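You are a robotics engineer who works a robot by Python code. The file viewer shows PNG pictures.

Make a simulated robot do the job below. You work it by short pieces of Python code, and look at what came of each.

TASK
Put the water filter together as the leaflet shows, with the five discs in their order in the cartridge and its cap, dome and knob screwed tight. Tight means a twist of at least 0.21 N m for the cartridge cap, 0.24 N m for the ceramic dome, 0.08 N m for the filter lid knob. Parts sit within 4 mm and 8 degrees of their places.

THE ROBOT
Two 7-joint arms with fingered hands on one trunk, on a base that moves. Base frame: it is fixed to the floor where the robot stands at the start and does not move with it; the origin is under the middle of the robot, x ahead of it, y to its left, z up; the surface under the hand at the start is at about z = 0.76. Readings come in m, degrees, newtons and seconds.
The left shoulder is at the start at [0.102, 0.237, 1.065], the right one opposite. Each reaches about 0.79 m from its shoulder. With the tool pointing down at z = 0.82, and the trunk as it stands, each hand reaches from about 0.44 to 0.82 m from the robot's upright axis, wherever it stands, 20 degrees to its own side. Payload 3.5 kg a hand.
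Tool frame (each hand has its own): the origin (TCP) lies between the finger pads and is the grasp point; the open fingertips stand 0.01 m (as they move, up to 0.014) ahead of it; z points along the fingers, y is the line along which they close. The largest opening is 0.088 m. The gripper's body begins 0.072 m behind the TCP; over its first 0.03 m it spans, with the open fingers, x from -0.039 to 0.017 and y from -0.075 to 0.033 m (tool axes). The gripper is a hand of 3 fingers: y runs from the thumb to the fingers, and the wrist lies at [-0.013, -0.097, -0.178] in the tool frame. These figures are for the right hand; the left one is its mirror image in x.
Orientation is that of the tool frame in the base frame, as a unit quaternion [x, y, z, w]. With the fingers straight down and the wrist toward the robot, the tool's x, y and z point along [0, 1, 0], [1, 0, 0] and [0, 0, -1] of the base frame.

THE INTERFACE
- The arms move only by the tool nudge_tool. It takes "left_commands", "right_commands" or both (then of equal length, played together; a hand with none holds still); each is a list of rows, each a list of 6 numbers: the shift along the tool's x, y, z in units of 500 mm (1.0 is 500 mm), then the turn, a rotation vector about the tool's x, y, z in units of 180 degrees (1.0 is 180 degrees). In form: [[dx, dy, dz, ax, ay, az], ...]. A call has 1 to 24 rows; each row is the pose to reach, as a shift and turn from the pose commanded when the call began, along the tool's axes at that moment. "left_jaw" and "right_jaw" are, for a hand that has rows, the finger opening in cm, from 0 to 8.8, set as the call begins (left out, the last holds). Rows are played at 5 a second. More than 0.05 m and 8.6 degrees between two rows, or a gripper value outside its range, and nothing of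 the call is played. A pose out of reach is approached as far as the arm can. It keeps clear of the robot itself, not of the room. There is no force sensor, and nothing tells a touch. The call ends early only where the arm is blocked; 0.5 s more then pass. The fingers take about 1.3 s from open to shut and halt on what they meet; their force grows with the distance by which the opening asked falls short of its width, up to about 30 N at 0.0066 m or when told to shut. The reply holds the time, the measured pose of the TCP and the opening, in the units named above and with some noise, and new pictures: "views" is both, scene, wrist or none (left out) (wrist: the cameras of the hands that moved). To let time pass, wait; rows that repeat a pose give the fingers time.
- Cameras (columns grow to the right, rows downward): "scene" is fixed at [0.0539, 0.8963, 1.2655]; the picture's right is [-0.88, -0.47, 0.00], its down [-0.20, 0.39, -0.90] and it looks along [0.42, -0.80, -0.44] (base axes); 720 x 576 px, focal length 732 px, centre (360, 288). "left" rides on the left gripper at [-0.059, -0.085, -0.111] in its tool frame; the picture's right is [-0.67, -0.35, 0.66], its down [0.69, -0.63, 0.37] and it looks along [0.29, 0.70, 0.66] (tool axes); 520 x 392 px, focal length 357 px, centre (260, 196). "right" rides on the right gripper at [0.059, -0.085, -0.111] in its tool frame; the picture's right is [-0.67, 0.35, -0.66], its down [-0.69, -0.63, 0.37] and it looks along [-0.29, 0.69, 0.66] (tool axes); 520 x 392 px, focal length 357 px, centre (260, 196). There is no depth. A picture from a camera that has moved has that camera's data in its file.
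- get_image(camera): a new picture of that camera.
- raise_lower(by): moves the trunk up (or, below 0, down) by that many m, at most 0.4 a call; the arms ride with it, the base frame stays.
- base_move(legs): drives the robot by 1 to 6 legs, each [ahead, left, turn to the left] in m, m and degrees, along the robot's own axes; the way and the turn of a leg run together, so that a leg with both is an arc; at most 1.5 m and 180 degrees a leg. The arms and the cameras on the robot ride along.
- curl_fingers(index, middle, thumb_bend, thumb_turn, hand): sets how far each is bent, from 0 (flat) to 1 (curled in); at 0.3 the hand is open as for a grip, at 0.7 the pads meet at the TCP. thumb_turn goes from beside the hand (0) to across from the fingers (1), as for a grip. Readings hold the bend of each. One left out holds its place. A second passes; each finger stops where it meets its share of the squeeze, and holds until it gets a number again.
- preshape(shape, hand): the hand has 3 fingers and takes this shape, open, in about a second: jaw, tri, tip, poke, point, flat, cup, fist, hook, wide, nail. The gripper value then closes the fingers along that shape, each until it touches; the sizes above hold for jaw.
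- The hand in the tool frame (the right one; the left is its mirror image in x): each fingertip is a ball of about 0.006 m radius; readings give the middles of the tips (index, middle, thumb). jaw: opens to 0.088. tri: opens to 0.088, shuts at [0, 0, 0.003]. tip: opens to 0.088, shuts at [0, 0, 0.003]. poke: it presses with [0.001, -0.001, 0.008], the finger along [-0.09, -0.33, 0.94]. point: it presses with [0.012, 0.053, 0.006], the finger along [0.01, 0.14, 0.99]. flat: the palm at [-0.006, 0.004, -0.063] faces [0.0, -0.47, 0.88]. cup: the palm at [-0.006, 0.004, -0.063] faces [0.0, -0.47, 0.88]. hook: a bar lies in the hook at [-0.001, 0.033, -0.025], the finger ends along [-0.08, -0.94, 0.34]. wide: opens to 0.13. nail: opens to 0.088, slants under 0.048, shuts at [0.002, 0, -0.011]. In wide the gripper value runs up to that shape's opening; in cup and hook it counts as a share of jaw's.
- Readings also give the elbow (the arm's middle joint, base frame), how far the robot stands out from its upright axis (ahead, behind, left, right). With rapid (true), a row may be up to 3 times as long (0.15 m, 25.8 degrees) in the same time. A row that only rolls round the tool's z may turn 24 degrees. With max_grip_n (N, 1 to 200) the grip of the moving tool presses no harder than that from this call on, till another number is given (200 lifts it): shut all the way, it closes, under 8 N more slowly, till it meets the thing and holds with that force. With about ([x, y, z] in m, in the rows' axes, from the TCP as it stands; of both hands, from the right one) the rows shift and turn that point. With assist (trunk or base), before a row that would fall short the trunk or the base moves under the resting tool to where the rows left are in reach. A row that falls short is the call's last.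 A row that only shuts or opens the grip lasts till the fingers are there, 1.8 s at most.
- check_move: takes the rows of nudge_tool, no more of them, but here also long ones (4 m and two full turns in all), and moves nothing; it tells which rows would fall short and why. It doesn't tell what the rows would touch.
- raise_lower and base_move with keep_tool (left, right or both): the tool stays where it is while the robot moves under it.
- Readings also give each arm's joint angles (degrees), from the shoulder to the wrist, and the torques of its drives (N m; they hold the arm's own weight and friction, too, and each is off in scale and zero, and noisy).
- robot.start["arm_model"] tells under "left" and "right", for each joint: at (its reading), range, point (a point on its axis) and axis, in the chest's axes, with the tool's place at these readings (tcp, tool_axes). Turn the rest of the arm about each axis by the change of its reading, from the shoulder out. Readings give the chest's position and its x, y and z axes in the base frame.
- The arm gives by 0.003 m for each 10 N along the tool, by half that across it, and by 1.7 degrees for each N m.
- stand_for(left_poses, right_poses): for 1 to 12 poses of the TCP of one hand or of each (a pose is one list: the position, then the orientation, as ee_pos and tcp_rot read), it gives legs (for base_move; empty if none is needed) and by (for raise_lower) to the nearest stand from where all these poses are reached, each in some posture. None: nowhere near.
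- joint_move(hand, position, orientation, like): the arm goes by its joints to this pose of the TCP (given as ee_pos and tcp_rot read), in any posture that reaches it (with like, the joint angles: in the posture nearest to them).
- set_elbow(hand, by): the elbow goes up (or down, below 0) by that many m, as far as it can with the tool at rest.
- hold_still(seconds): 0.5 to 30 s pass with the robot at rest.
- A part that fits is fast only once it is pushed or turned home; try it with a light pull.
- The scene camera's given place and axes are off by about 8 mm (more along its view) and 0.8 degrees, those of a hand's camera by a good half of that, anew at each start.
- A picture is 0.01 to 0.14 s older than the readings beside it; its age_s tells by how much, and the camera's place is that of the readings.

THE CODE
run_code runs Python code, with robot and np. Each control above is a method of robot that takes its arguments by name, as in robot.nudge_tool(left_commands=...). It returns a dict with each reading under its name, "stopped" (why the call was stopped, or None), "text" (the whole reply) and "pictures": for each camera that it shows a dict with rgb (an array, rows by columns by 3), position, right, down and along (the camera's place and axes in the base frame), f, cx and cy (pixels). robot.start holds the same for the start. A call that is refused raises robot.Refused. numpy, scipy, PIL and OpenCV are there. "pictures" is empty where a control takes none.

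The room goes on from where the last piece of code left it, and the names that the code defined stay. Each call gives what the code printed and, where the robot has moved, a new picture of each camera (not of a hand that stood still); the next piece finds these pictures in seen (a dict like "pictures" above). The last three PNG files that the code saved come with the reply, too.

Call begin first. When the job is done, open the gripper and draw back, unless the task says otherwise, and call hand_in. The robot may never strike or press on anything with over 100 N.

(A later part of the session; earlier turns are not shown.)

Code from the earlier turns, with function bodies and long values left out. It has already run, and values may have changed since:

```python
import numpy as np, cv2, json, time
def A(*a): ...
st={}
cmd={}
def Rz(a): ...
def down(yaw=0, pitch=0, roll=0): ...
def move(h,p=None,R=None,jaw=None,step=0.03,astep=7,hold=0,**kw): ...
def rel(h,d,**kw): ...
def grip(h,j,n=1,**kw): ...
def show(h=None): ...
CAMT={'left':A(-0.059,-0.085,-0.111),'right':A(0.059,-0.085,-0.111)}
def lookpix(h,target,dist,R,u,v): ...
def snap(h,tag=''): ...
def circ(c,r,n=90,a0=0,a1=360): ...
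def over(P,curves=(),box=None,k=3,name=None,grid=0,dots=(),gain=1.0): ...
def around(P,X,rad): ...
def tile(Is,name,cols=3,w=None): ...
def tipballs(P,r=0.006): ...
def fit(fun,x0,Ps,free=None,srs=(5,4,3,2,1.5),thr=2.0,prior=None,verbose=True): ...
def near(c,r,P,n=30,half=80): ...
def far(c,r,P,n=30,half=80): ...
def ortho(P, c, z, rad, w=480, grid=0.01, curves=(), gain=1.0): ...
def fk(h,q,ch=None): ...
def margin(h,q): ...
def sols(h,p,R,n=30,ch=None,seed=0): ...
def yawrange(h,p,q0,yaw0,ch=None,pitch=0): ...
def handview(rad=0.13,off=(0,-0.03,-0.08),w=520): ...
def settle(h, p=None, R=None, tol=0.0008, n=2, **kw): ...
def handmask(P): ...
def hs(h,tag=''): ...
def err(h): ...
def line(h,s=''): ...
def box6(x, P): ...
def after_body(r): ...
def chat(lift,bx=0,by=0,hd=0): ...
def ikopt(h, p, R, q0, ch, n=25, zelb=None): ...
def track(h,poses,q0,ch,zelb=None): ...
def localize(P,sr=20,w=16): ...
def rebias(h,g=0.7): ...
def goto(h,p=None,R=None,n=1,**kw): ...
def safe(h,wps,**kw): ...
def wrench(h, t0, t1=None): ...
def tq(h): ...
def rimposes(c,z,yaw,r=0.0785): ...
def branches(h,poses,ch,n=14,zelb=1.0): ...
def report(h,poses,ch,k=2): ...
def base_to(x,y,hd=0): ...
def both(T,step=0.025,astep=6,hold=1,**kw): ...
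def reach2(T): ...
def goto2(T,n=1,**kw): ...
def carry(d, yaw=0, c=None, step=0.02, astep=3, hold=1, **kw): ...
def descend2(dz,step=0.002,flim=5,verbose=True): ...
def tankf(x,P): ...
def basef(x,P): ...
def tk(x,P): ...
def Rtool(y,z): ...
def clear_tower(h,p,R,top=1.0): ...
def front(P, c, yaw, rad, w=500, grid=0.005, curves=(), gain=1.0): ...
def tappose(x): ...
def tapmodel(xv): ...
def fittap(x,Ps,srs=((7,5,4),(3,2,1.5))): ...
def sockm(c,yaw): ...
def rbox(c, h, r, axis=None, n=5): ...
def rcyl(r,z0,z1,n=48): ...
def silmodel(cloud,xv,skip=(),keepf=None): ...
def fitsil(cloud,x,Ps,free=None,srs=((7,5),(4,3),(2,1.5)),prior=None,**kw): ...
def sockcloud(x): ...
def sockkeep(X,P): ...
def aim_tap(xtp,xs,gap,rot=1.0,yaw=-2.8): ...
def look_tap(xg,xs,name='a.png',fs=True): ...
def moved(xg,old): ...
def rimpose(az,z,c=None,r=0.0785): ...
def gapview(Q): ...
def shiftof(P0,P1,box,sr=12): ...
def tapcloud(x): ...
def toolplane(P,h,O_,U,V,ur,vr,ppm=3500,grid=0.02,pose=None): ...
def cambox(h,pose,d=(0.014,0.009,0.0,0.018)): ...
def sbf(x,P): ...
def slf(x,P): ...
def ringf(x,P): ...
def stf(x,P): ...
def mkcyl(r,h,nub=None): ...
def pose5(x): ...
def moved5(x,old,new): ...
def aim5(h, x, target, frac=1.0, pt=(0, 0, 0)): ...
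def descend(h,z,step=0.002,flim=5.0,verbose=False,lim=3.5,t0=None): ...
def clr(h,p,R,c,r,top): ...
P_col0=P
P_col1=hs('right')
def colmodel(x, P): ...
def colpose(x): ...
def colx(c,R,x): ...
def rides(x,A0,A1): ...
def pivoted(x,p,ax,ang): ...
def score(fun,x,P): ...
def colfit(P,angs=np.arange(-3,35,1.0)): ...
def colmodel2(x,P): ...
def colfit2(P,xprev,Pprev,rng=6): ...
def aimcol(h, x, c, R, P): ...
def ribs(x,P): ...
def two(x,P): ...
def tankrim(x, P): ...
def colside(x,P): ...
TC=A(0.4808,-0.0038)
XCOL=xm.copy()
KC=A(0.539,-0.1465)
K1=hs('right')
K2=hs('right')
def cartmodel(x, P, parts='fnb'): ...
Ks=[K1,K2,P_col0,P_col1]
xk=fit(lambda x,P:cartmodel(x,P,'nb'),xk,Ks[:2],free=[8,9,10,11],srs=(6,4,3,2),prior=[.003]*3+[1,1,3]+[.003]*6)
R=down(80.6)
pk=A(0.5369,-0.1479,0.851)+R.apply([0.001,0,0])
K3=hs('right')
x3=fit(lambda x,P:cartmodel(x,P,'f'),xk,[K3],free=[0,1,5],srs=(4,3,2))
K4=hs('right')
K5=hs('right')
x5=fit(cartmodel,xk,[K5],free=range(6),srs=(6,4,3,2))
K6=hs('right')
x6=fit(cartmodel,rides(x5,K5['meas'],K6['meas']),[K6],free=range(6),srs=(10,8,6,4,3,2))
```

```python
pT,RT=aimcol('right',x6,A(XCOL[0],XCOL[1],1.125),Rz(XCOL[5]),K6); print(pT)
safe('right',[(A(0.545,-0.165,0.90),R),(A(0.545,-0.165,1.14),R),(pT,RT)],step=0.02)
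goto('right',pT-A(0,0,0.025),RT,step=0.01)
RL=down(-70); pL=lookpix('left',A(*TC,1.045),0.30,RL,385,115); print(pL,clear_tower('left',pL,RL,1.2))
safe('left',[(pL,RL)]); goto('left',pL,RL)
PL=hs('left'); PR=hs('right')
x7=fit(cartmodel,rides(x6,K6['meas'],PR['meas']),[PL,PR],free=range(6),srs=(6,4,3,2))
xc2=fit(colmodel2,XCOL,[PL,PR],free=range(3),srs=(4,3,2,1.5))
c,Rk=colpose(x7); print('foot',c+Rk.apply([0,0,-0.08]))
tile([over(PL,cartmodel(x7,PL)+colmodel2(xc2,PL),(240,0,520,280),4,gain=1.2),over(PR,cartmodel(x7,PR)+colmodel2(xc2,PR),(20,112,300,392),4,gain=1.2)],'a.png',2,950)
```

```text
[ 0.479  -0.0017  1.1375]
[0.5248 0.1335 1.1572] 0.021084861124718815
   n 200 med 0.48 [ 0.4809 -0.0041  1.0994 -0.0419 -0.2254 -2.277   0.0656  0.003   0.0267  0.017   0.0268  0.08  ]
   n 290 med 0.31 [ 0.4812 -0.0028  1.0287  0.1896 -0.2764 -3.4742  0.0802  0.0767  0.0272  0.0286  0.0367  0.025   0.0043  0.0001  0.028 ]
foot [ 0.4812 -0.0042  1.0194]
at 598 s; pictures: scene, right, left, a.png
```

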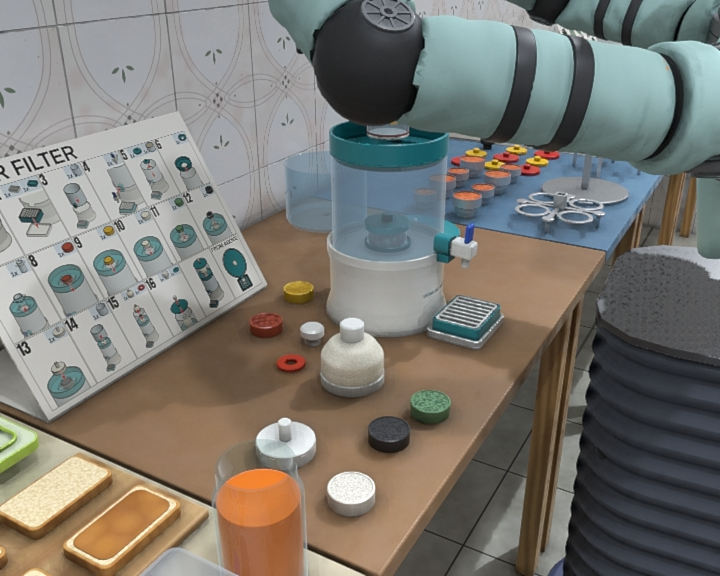

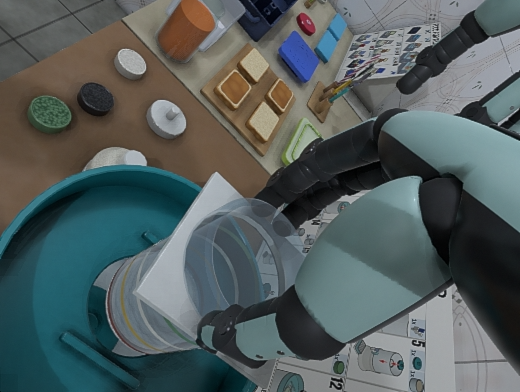

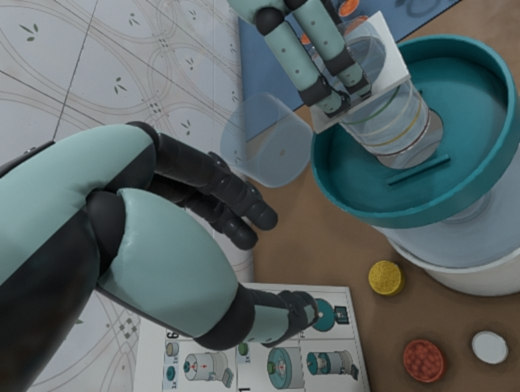

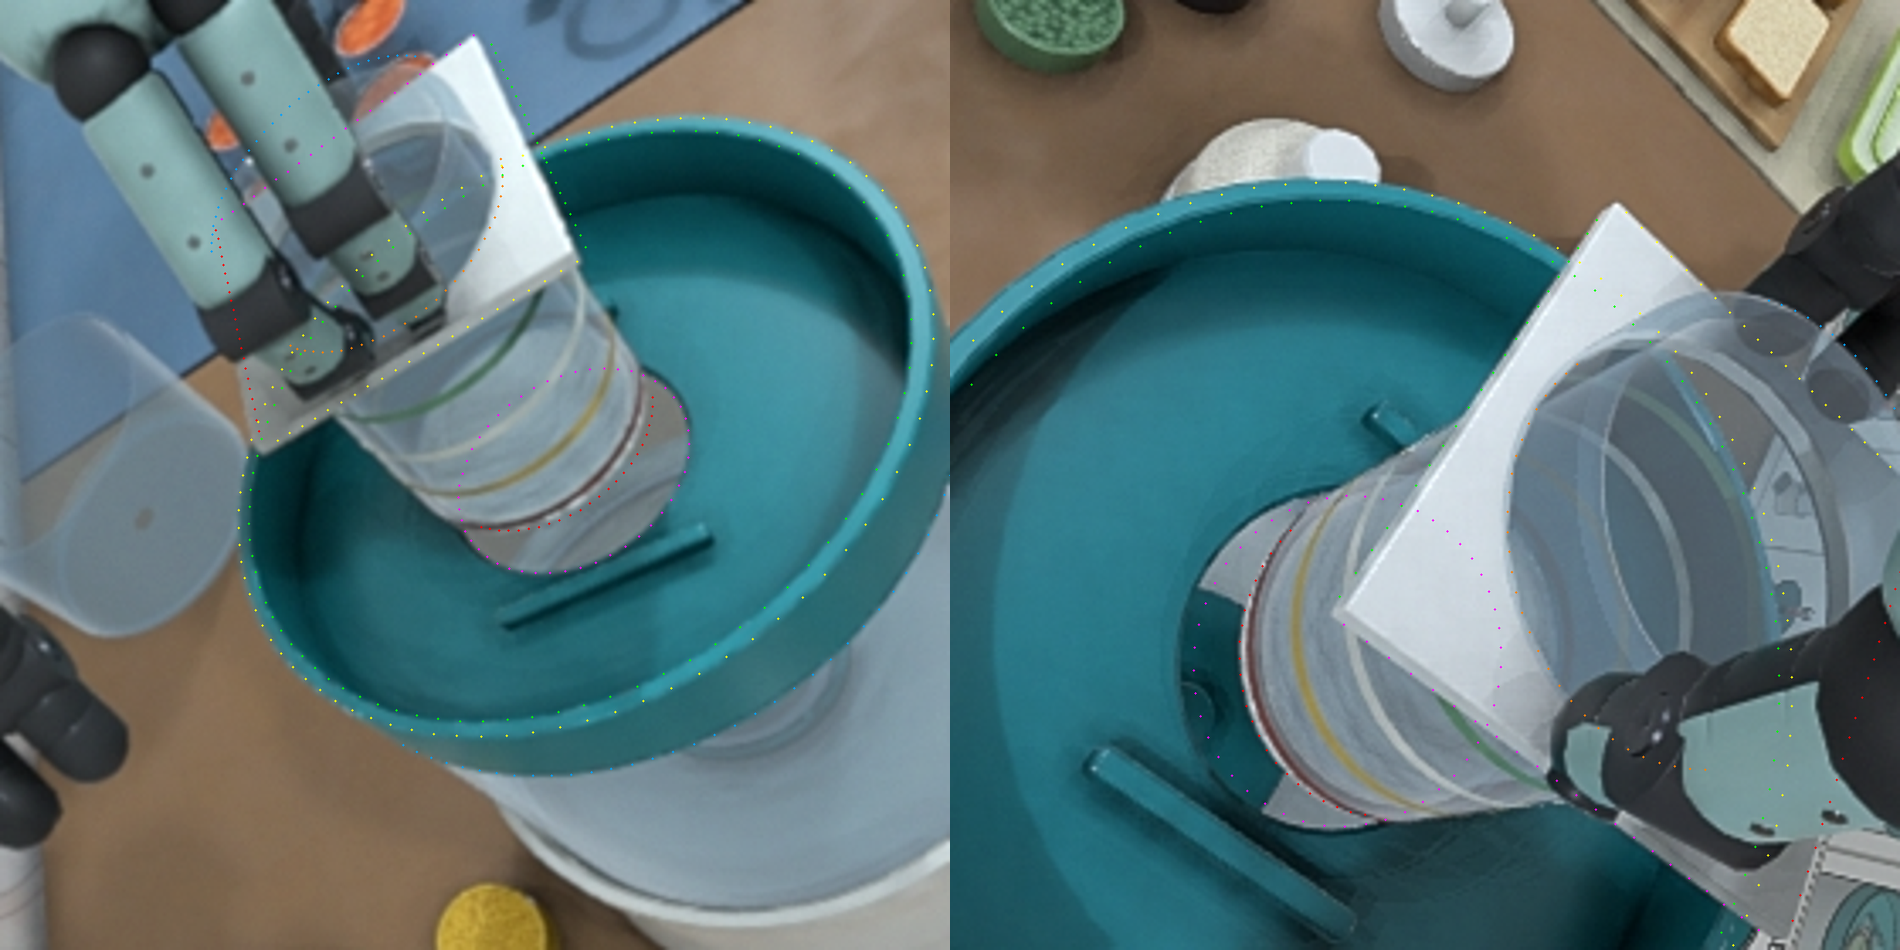

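```python
def reloff(fa,xa,fb,xb,Ps,pta=(0,0,0),ptb=(0,0,0),freea=(0,1,2),freeb=(0,1,2),srs=(5,4,3,2,1.5)):
    out=[]
    for Q in Ps:
        a=fit(fa,xa,[Q],free=list(freea),srs=srs,prior=[.004,.004,.0015,2,2,3]+[1]*(len(xa)-6),verbose=False); ma=fit.med
        b=fit(fb,xb,[Q],free=list(freeb),srs=srs,prior=[.004,.004,.0015,2,2,3]+[1]*(len(xb)-6),verbose=False)
        ca,Ra=colpose(a); cb,Rb=colpose(b); d=(ca+Ra.apply(pta))-(cb+Rb.apply(ptb))
        print(Q['h'],'a',a[:6].round(4),'b',b[:6].round(4),'d mm',(d*1000).round(1),'med %.2f %.2f'%(ma,fit.med)); out.append((a,b,d))
    return out
o=reloff(cartmodel,x7,colmodel2,xc2,[PL,PR],(0,0,-0.08),(0,0,-0.0272),freea=(0,1,5),freeb=(0,1))
tile([over(PL,cartmodel(o[0][0],PL)+colmodel2(o[0][1],PL),(290,0,470,180),5,gain=1.2),over(PR,cartmodel(o[1][0],PR)+colmodel2(o[1][1],PR),(40,160,272,392),4,gain=1.2)],'a.png',2,900)
```

```text
left a [ 0.4826 -0.0032  1.0994 -0.0419 -0.2254 -1.8492] b [ 0.4812 -0.0028  1.0287  0.1896 -0.2764 -3.4742] d mm [ 1.6 -0.6 17.9] med 0.32 0.24
right a [ 0.4809 -0.0041  1.0994 -0.0419 -0.2254 -2.2245] b [ 0.4791 -0.0041  1.0287  0.1896 -0.2764 -3.4742] d mm [ 2.  -0.2 17.9] med 0.26 0.32
at 598 s; pictures: a.png
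```

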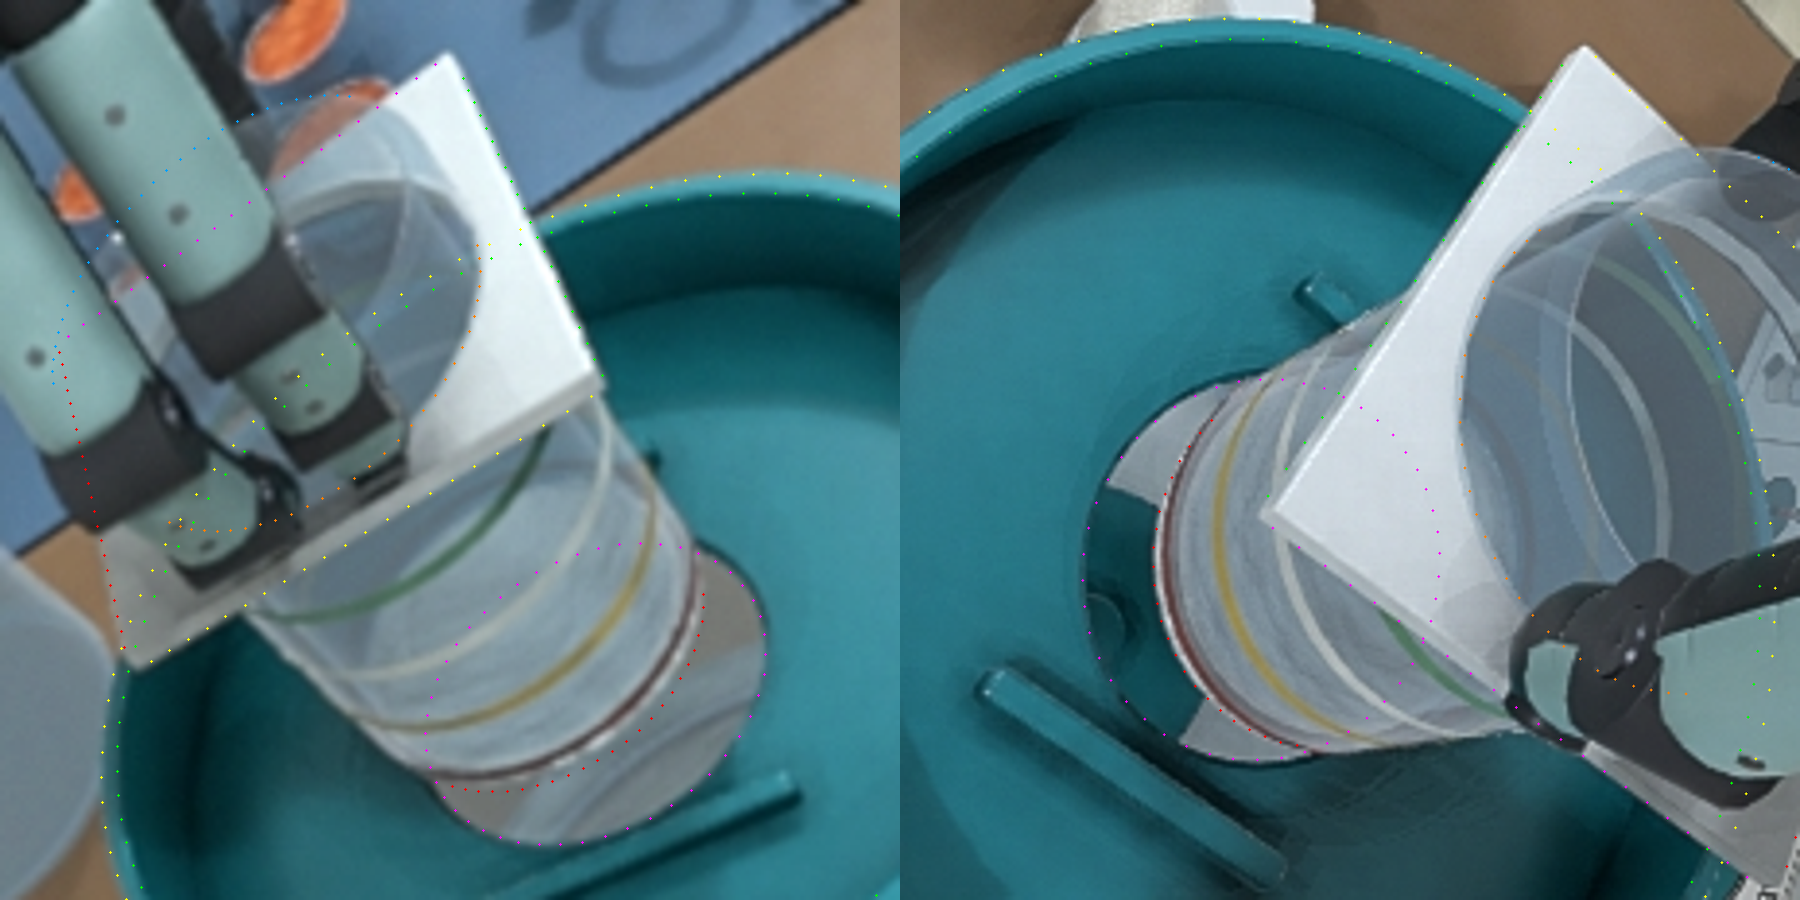

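```python
p,R=cmd['right']; R=Rz(-1.3)*R
move('right',p+A(-0.002,0.0008,-0.015),R,step=0.005,hold=2,quiet=True); line('right')
PL=hs('left'); PR=hs('right'); Ims=[over(PL,[],(330,50,470,190),5,gain=1.2),over(PR,[],(60,220,220,380),5,gain=1.2)]
ok=descend('right',p[2]-0.027,step=0.002,flim=3,verbose=True)
PL=hs('left'); PR=hs('right'); Ims+=[over(PL,[],(330,50,470,190),5,gain=1.2),over(PR,[],(60,220,220,380),5,gain=1.2)]
tile(Ims,'a.png',2,600)
```

```text
r cmd [ 0.477  -0.0009  1.0975] e [ 1.1  0.3 -0.6] a [0.08 0.14 0.2 ] w 0.0462 tq [13.84, 2.6, 5.98, -0.33, 0.22, 0.42, 0.0]
  z 1.0955 m 1.0944 e [-0.5 -0.2 -1.1] a [-0.04  0.03  0.09] F [-0. -0. -0.] w 0.0462
  z 1.0935 m 1.0922 e [ 0.1 -0.9 -1.3] a [ 0.07 -0.09  0.21] F [-2.9 -2.  -1.6] w 0.0462
  z 1.0915 m 1.0904 e [-0.6  1.  -1.1] a [-0.04  0.03  0.09] F [-1.2 -1.8 -1.7] w 0.0462
  z 1.0895 m 1.0894 e [ 1.3  0.3 -0.1] a [-0.04  0.03  0.09] F [-0.6 -1.5 -1.7] w 0.0462
  z 1.0875 m 1.0857 e [ 1.2 -1.6 -1.8] a [-0.04  0.03  0.09] F [-2.  -2.3 -2.4] w 0.0462
  z 1.0855 m 1.0826 e [ 0.9 -1.1 -2.9] a [-0.04  0.14  0.2 ] F [-1.4 -1.9 -1.4] w 0.0473
at 603 s; pictures: scene, right, a.png
```

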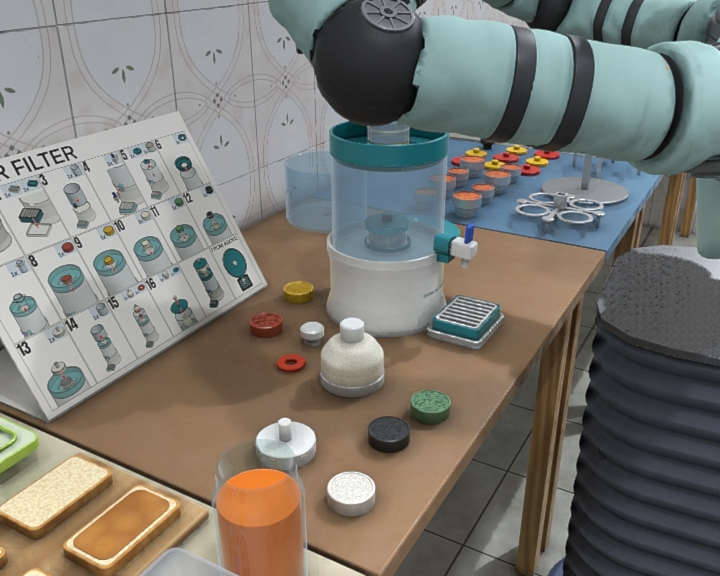

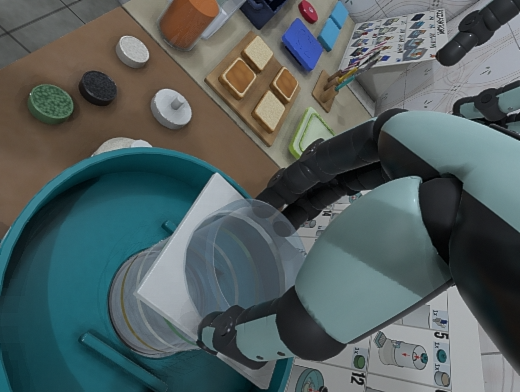

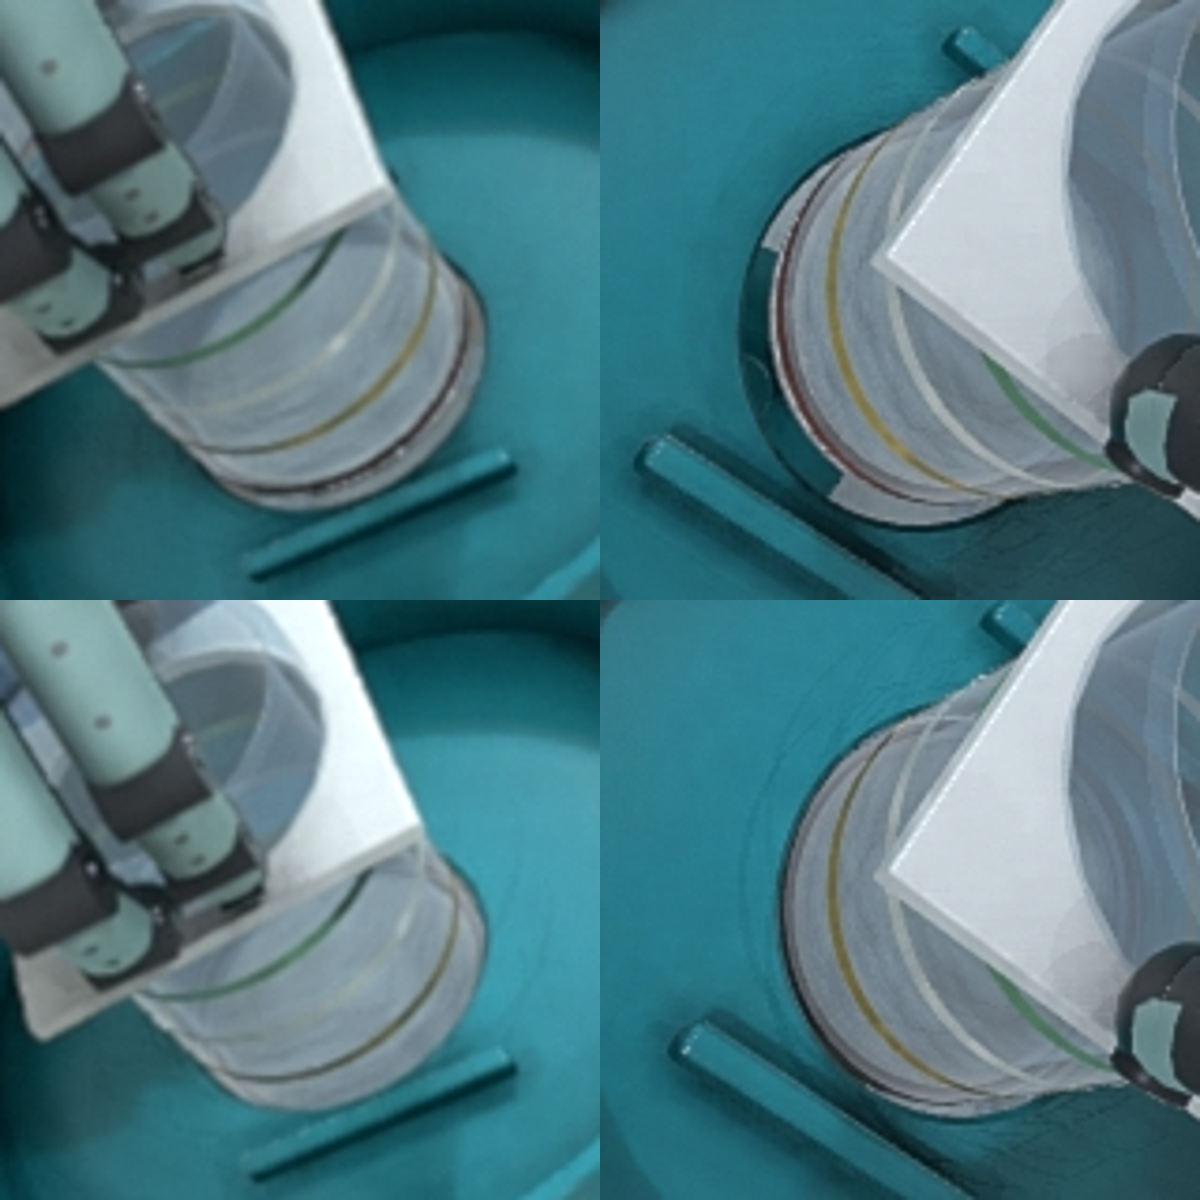

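```python
ok=descend('right',1.026,step=0.005,flim=3.5,verbose=True)
PL=hs('left'); PR=hs('right')
x8=rides(x6,K6['meas'],PR['meas']); fn=lambda x,P:cartmodel(x,P,'fn')
o=reloff(fn,x8,lambda x,P:colmodel2(x,P)[:2]+ribs(x,P),xc2,[PL,PR],(0,0,-0.003),(0,0,-0.0272),freea=(0,1,5),freeb=(0,1,5))
tile([over(PL,fn(o[0][0],PL)+ribs(o[0][1],PL),(330,50,470,190),6,gain=1.2),over(PR,fn(o[1][0],PR)+ribs(o[1][1],PR),(80,152,320,392),4,gain=1.2)],'a.png',2,900)
```

```text
z 1.0805 m 1.0792 e [ 0.5 -1.1 -1.3] a [0.19 0.02 0.21] F [-0. -0. -0.] w 0.0478
  z 1.0755 m 1.0752 e [-0.4 -1.  -0.3] a [0.19 0.02 0.21] F [-0.6 -0.7 -0. ] w 0.0478
  z 1.0705 m 1.0700 e [-0.1 -0.6 -0.5] a [0.07 0.02 0.21] F [-2.3 -2.5 -1.6] w 0.0477
  z 1.0655 m 1.0659 e [ 0.5 -1.   0.4] a [-0.05 -0.09  0.21] F [-0.9 -1.5 -0.1] w 0.0473
  z 1.0605 m 1.0588 e [ 1.8 -0.6 -1.7] a [-0.04  0.03  0.2 ] F [-1.9 -1.9 -1.5] w 0.0479
  z 1.0555 m 1.0555 e [ 1.2  0.7 -0. ] a [0.08 0.14 0.09] F [-1.2 -2.3 -1.2] w 0.0478
  z 1.0505 m 1.0488 e [ 1.  -0.1 -1.7] a [ 0.18 -0.1   0.09] F [-1.7 -1.5 -1.3] w 0.048
  z 1.0455 m 1.0452 e [ 0.1 -0.4 -0.3] a [-0.04  0.14  0.2 ] F [-0.6 -1.  -1.3] w 0.0472
  z 1.0405 m 1.0397 e [ 1.2 -0.1 -0.8] a [-0.05 -0.09  0.09] F [ 1.7  1.2 -0.9] w 0.0472
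  z 1.0355 m 1.0341 e [-0.4  0.1 -1.4] a [0.07 0.02 0.09] F [ 0.4  0.2 -0.3] w 0.0472
  z 1.0305 m 1.0290 e [ 1.4  0.3 -1.5] a [-0.04  0.03  0.2 ] F [-0.4 -1.3  0.1] w 0.0471
  z 1.0260 m 1.0242 e [ 0.5  0.1 -1.8] a [-0.04  0.03  0.2 ] F [-2.1 -2.5 -1.6] w 0.0459
left a [ 0.4811 -0.0027  1.0117 -0.0418  0.0273 -4.9581] b [ 0.481  -0.0027  1.0287  0.1896 -0.2764  0.4618] d mm [-0.  -0.1  7.2] med 0.31 0.29
right a [ 0.4795 -0.0033  1.0117 -0.0418  0.0273 -5.0726] b [ 0.4824 -0.0027  1.0287  0.1896 -0.2764 -8.9532] d mm [-3.1 -0.7  7.2] med 0.15 0.37
at 610 s; pictures: scene, right, a.png
```

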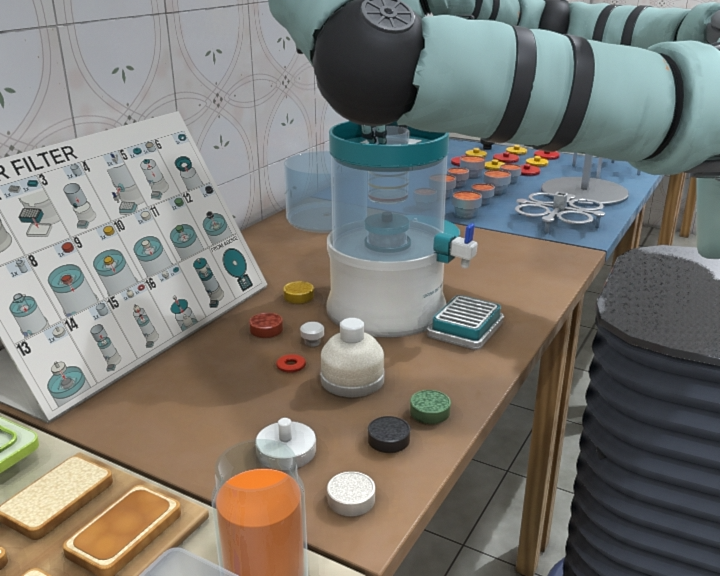

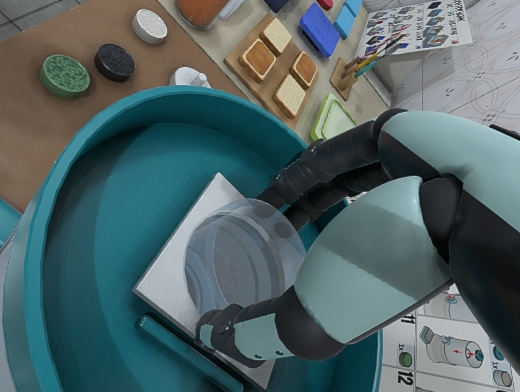

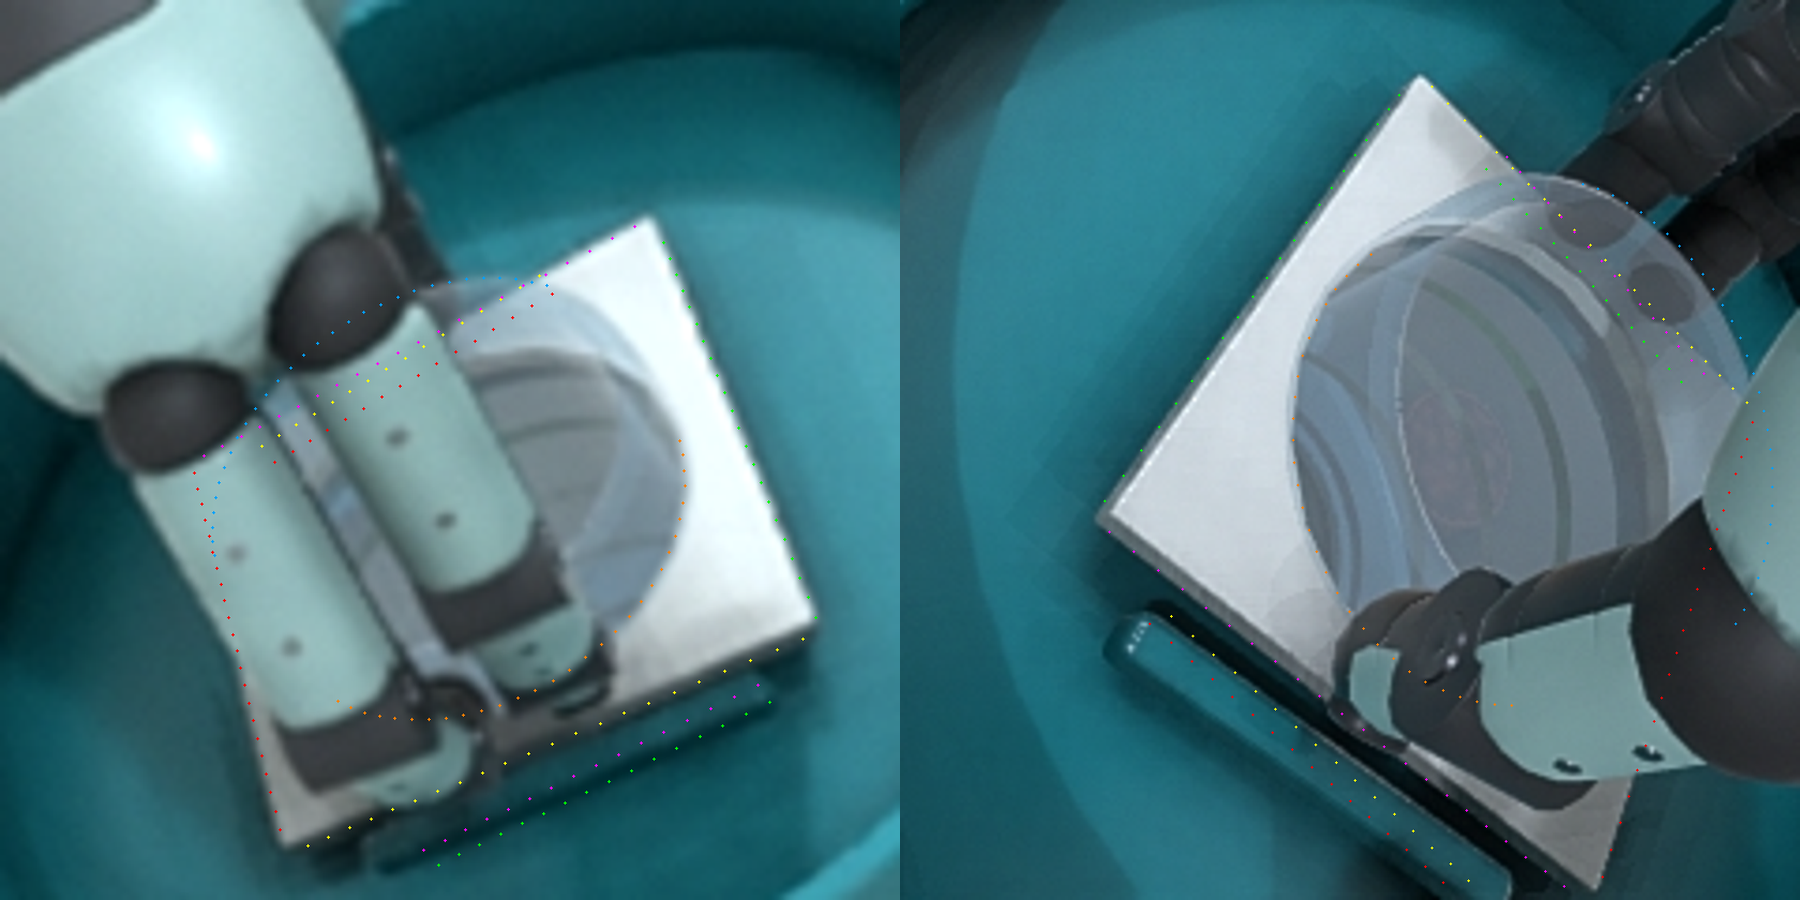

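```python
t0=descend.t0
move('right',None,Rz(1.3)*cmd['right'][1],hold=1,quiet=True)
ok=descend('right',1.012,step=0.002,flim=3.5,verbose=True,t0=t0)
PL=hs('left'); PR=hs('right')
tile([over(PL,[],(330,50,470,190),6,gain=1.2),over(PR,[],(80,152,320,392),4,gain=1.2)],'a.png',2,900)
```

```text
z 1.0240 m 1.0241 e [1.9 0.2 0.1] a [ 0.4  -0.33  0.4 ] F [ 0.4 -0.   2.2] w 0.0461
  z 1.0220 m 1.0211 e [-0.2 -0.2 -0.9] a [ 0.29 -0.21  0.4 ] F [-1.1 -2.1 -1.2] w 0.0469
  z 1.0200 m 1.0209 e [ 0.4 -0.6  0.9] a [ 0.17 -0.32  0.28] F [ 0.5 -3.2  1.3] w 0.0471
  z 1.0180 m 1.0198 e [-0.3  0.3  1.8] a [ 0.28 -0.32  0.28] F [ 0.6 -0.3  5.2] w 0.0471
CONTACT z 1.0180 meas [ 0.4767 -0.0006  1.0198] e [-0.3  0.3  1.8] a [ 0.28 -0.32  0.28] F [ 0.6 -0.3  5.2] T [ 0.05 -0.21 -0.19]
at 613 s; pictures: scene, right, a.png
```

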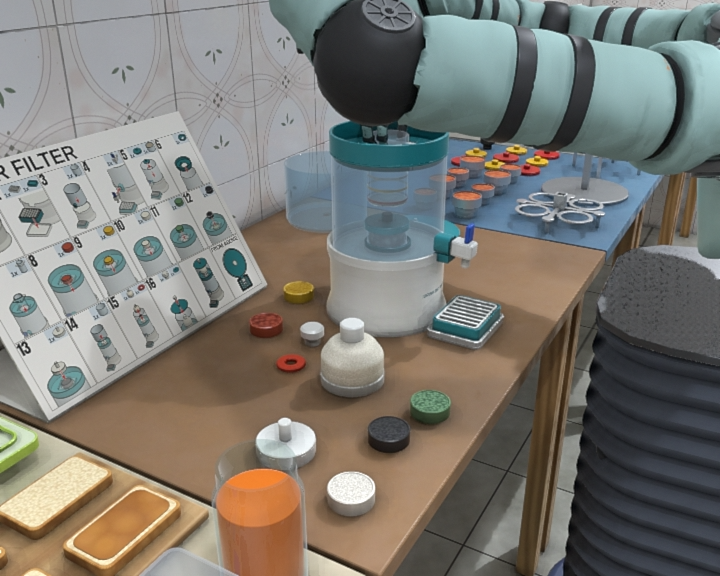

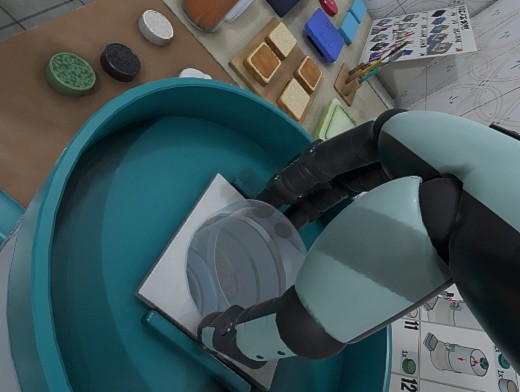

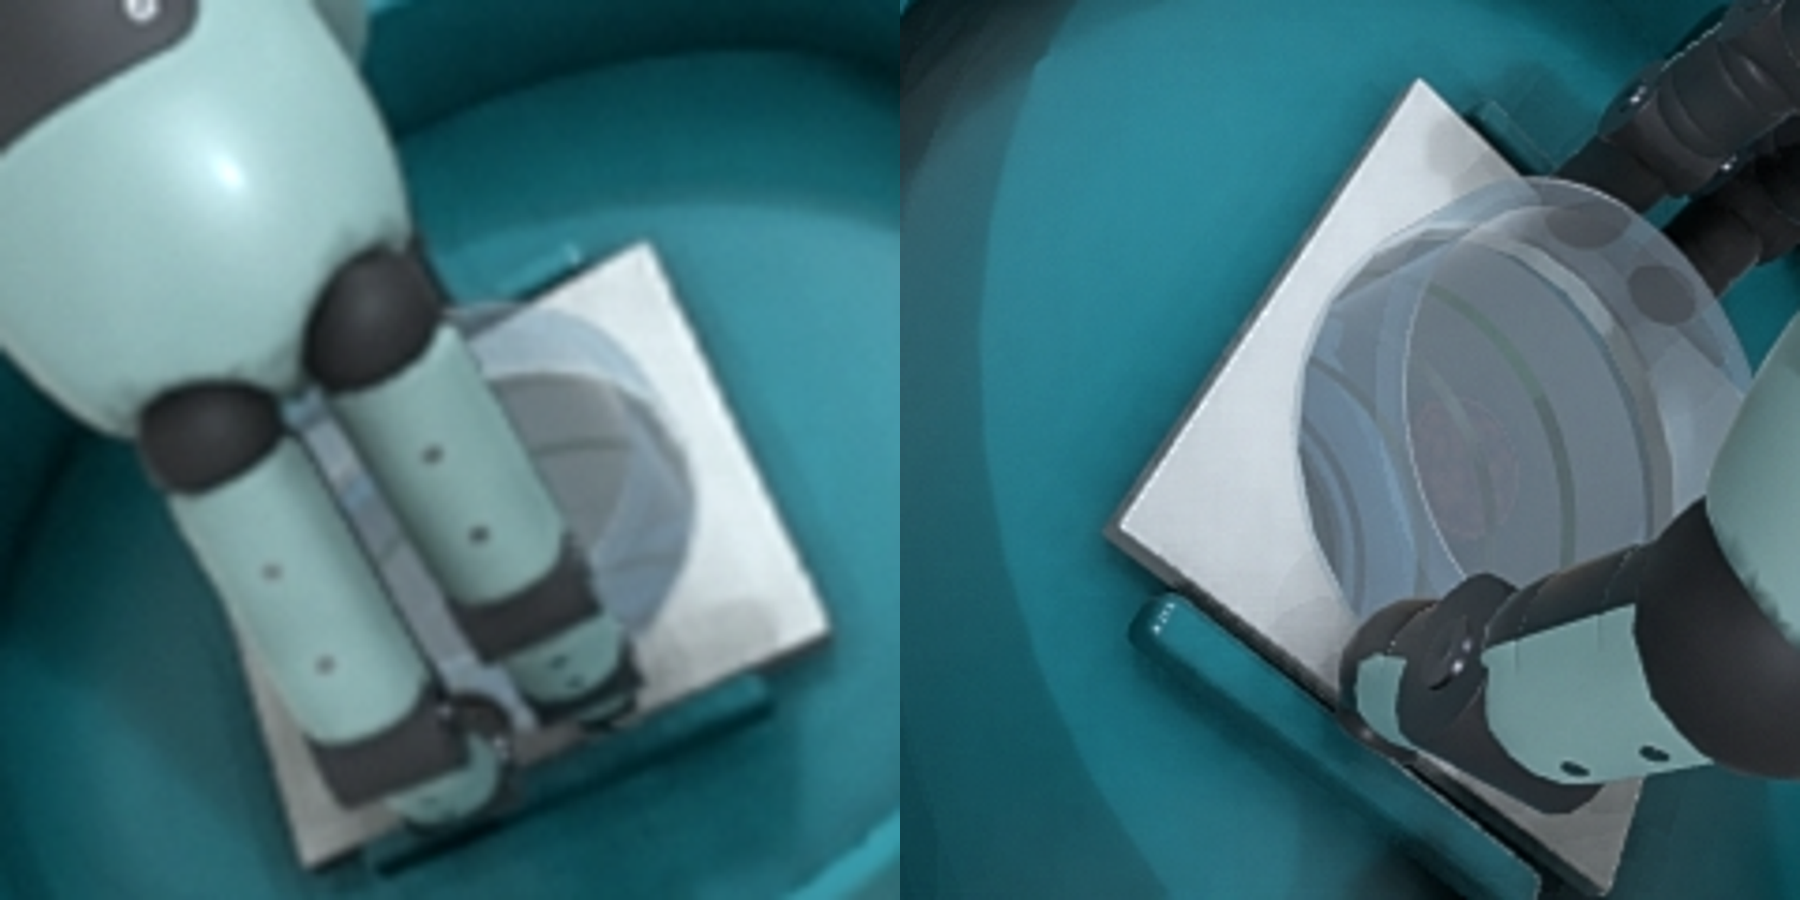

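```python
rel('right',(0,0,0.003),hold=1,quiet=True)
grip('right',5.8,3); grip('right',6.6,2)
rel('right',(0,0,0.05),step=0.012,quiet=True)
R=down(50); pR=lookpix('right',A(*TC,1.01),0.22,R,170,140); print(pR,clear_tower('right',pR,R,1.03))
safe('right',[(pR+A(0,0,0.02),R)]); goto('right',pR,R)
PL=hs('left'); PR=hs('right'); Ps=snap('scene')
x8[2]=1.005; x8[3:6]=0,0,-3.5
XK=fit(fn,x8,[PL,PR],free=range(6),srs=(6,4,3,2,1.5))
XCOL=fit(lambda x,P:colmodel2(x,P)[:2]+colmodel2(x,P)[3:],xc2,[PL,PR],free=range(5),srs=(4,3,2,1.5))
tile([over(Q,fn(XK,Q),around(Q,A(*TC,1.01),0.06),5,gain=1.1) for Q in(PL,PR)],'a.png',2,900)
tile([ortho(Q,TC,1.005,0.055,700,grid=0) for Q in(PL,PR)],'b.png',2)
```

```text
[ 0.4812 -0.0902  1.0601] 0.020115512354474285
   n 262 med 0.32 [ 0.4814 -0.0018  1.0066  0.1806  0.9527 -2.5565  0.0656  0.003   0.0267  0.017   0.0268  0.08  ]
   n 355 med 0.48 [ 0.4802 -0.0027  1.0274  0.0273 -0.4848 -3.4742  0.0802  0.0767  0.0272  0.0286  0.0367  0.025   0.0043  0.0001  0.028 ]
at 620 s; pictures: scene, right, a.png, b.png
```

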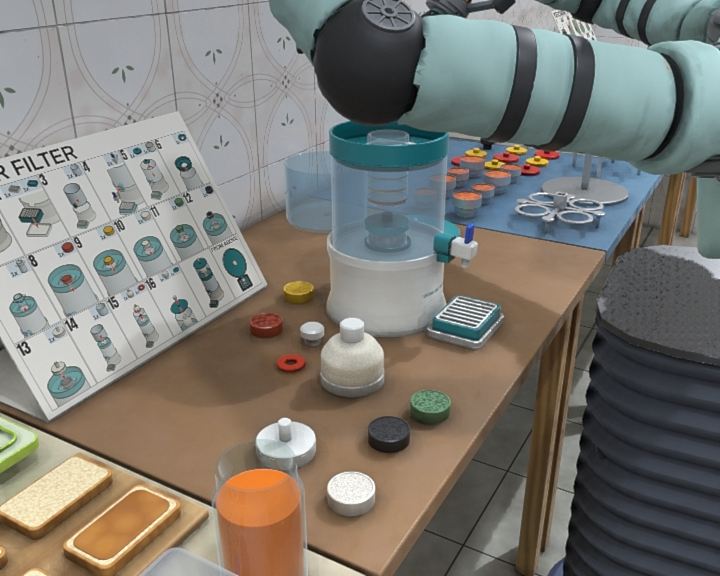

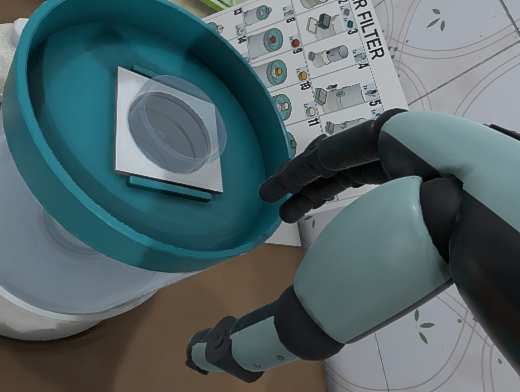

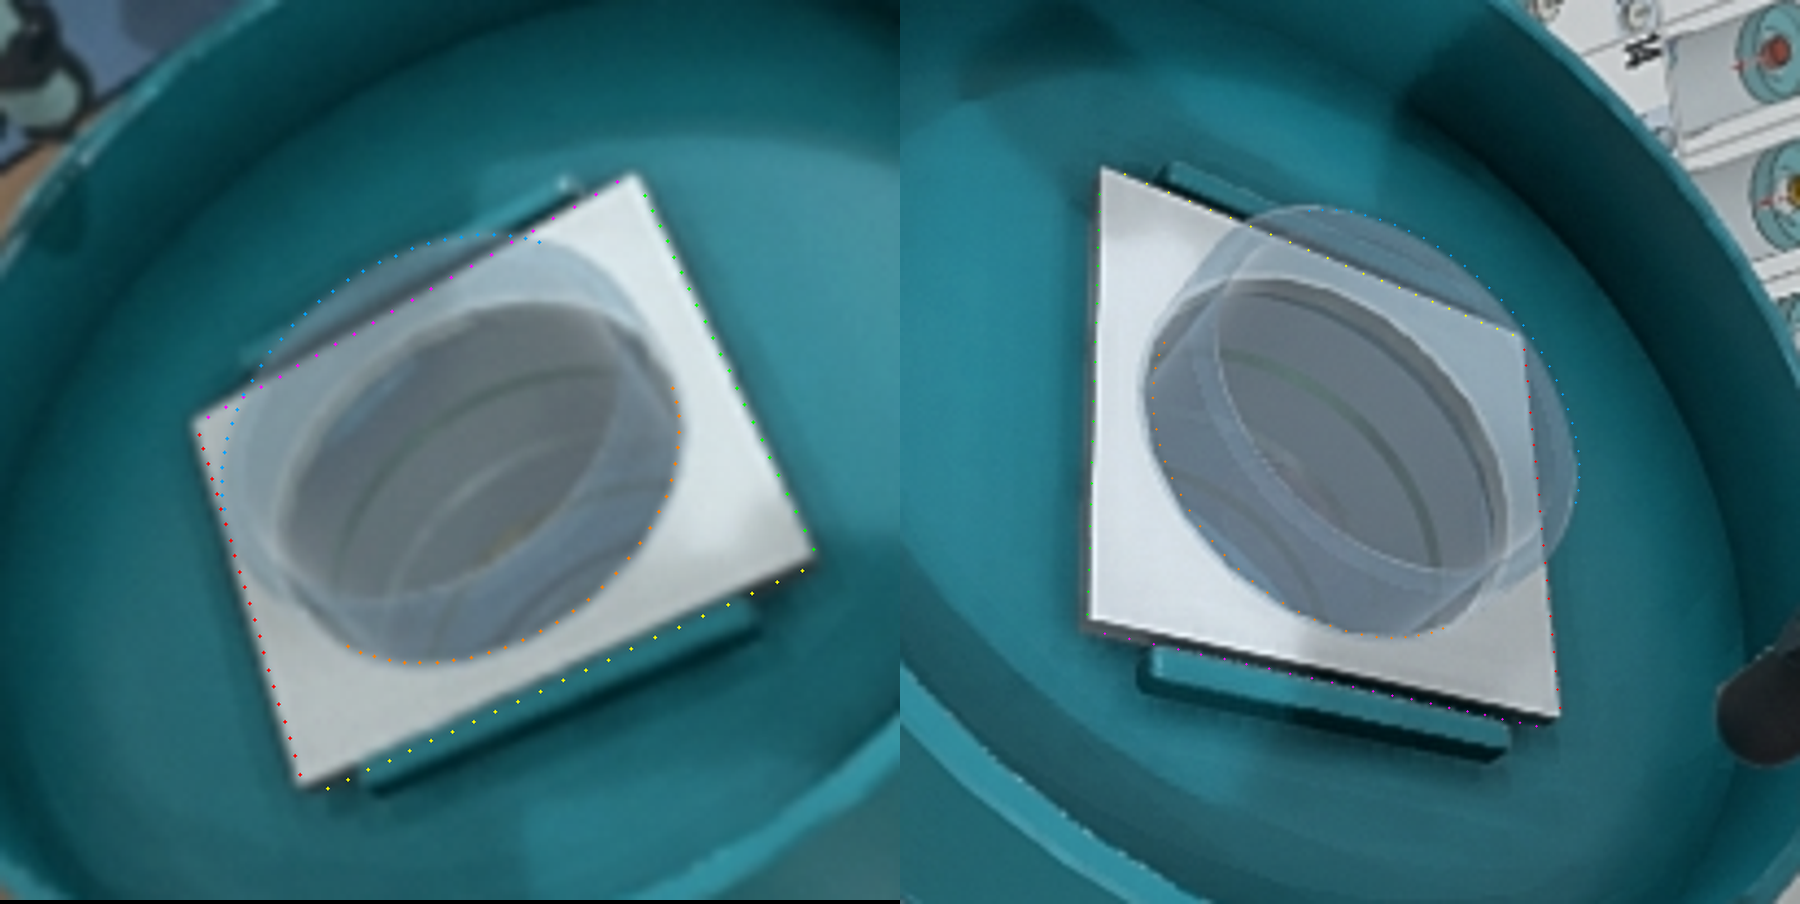

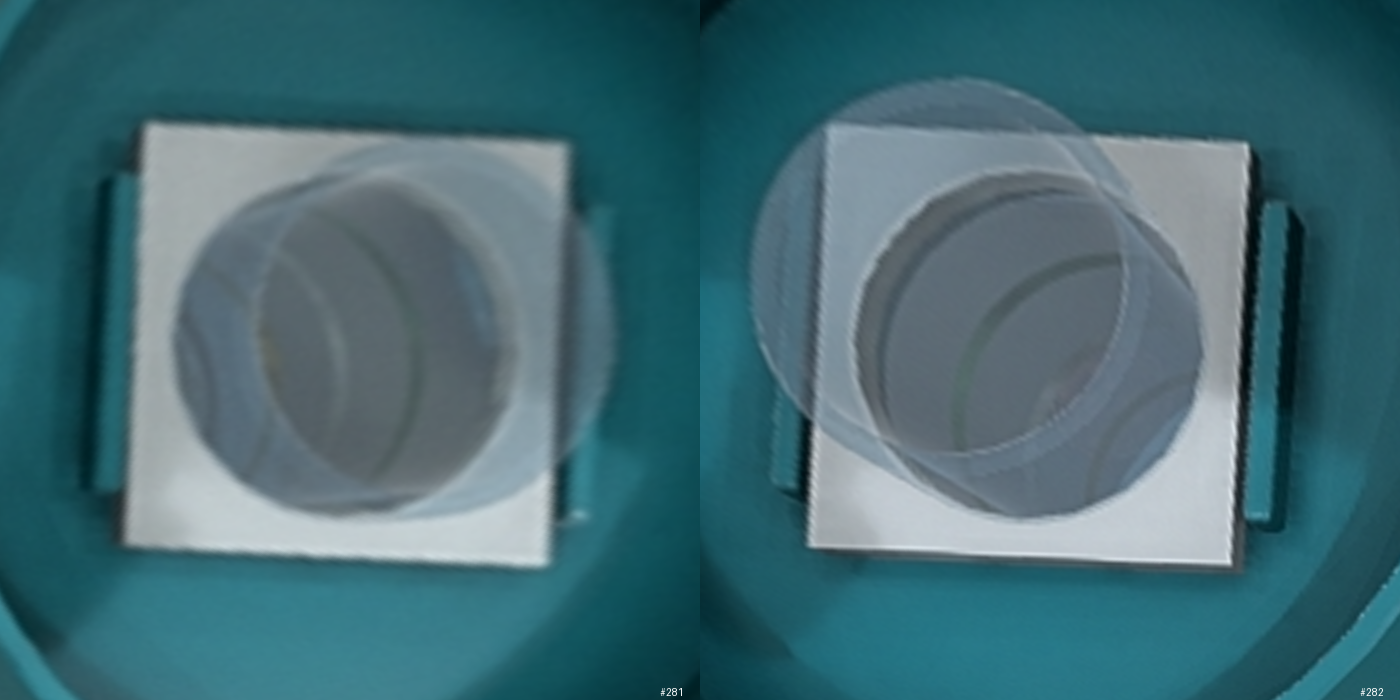

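```python
DISC={'red':A(0.6038,0.1367),'yellow':A(0.6186,0.0247),'white':A(0.3323,0.3912),'green':A(0.3197,0.217),'black':A(0.3412,0.2868)}
KC=A(0.481,-0.002)
for lift,bx,by in[(0.05,-0.02,-0.03),(0.0,-0.02,0.0),(0.05,0,0.0)]:
    ch=chat(lift,bx,by); print(lift,bx,by)
    for n,yws in(('red',(-45,-60)),('yellow',(-70,-80)),('white',(-20,0,20)),('green',(-45,-20,10)),('black',(-45,-20,10))):
        o=[]
        for yw in yws:
            t=track('left',[(A(*DISC[n],0.9),down(yw)),(A(*DISC[n],0.773),down(yw)),(A(*KC,1.08),down(-50)),(A(*KC,1.03),down(-50))],st['left_joint angles'],ch,zelb=1.0)
            o.append((yw,None if t is None else [int(margin('left',q).min()) for q in t]+[float(fk('left',t[1],ch)[2][3][2].round(2))]))
        print('  ',n,o)
```

```text
0.05 -0.02 -0.03
   red [(-45, [58, 56, 38, 35, 1.08]), (-60, [46, 39, 38, 35, 1.05])]
   yellow [(-70, [45, 34, 38, 35, 1.04]), (-80, [42, 29, 38, 35, 1.03])]
   white [(-20, [12, 25, 38, 35, 1.12]), (0, [6, 19, 38, 35, 1.11]), (20, [3, 14, 38, 35, 1.09])]
   green [(-45, None), (-20, None), (10, None)]
   black [(-45, [9, 19, 38, 35, 1.08]), (-20, None), (10, None)]
0.0 -0.02 0.0
   red [(-45, [54, 49, 41, 36, 1.08]), (-60, [42, 40, 41, 36, 1.06])]
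   yellow [(-70, [41, 31, 41, 36, 1.04]), (-80, [35, 25, 41, 36, 1.03])]
   white [(-20, None), (0, None), (20, None)]
   green [(-45, None), (-20, None), (10, None)]
   black [(-45, None), (-20, None), (10, None)]
0.05 0 0.0
   red [(-45, [55, 54, 36, 33, 1.08]), (-60, [50, 44, 36, 33, 1.07])]
   yellow [(-70, [47, 37, 36, 33, 1.05]), (-80, [42, 33, 36, 33, 1.03])]
   white [(-20, None), (0, None), (20, None)]
   green [(-45, None), (-20, None), (10, None)]
   black [(-45, [3, 13, 36, 33, 1.07]), (-20, None), (10, None)]
at 620 s; pictures: none, as the robot has not moved
```

```python
open('lib18.py','w').write('''
def discmodel(x,P): # cx cy ztop rx ry yaw r h
    c,R=colpose(x); Q={'position':R.inv().apply(P['position']-c)}; r,h_=x[6:8]; cam=Q['position']; a=np.arctan2(cam[1],cam[0]); D=np.hypot(cam[0],cam[1])
    out=[circ((0,0,0),r,70),near((0,0,-h_),r,Q,30,75)]
    return [c+R.apply(o) for o in out]
def neckmodel(x,P): return cartmodel(x,P,'fn')
def hoverdisc(n,yw,z=0.815):
    R=down(yw); p=A(*DISC[n],z)
    safe('left',[(A(p[0],p[1],max(z+0.04,0.87)),R)],jaw=6.2); goto('left',p,R,step=0.02)
    P=hs('left'); x=fit(discmodel,A(*DISC[n],0.775,0,0,0,0.0235,0.016),[P],free=[0,1],srs=(7,5,3,2,1.5)); return P,x
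''');exec(open('lib18.py').read())
RV=down(65,14); pV=lookpix('right',A(*KC,1.03),0.27,RV,140,130); print(pV,pV+RV.apply(CAMT['right']),clear_tower('right',pV,RV,1.03))
safe('right',[(pV+A(0,0,0.02),RV)],jaw=2.0); goto('right',pV,RV)
safe('left',[(A(0.60,0.17,1.12),down(-50))])
D0,xd=hoverdisc('red',-50); show()
PR=hs('right')
tile([over(D0,discmodel(xd,D0)+tipballs(D0),(180,120,440,380),3),over(PR,neckmodel(XK,PR),(10,0,270,260),3)],'a.png',2)
```

```text
[ 0.5013 -0.1349  1.098 ] [ 0.4016 -0.2091  1.1851] 0.06555098332294151
   n 80 med 0.52 [0.605  0.1372 0.775  0.     0.     0.     0.0235 0.016 ]
left p [0.6066 0.1364 0.8141] err mm [ 2.8 -0.3 -0.9] aerr [ 0.19 -0.18  0.13] w 0.0616 q [61.1, 43.1, -45.5, 73.2, 93.2, -65.1, -2.1] elb [0.2979, 0.3561, 1.004]
right p [ 0.4998 -0.1355  1.0988] err mm [-1.4826 -0.5927  0.8037] aerr [ 0.13  0.03 -0.12] w 0.0192 q [81.9, 68.4, -44.5, 105.3, 124.1, -69.0, 10.2] elb [0.2781, -0.4742, 1.1511]
at 628 s; pictures: scene, right, left, a.png
```

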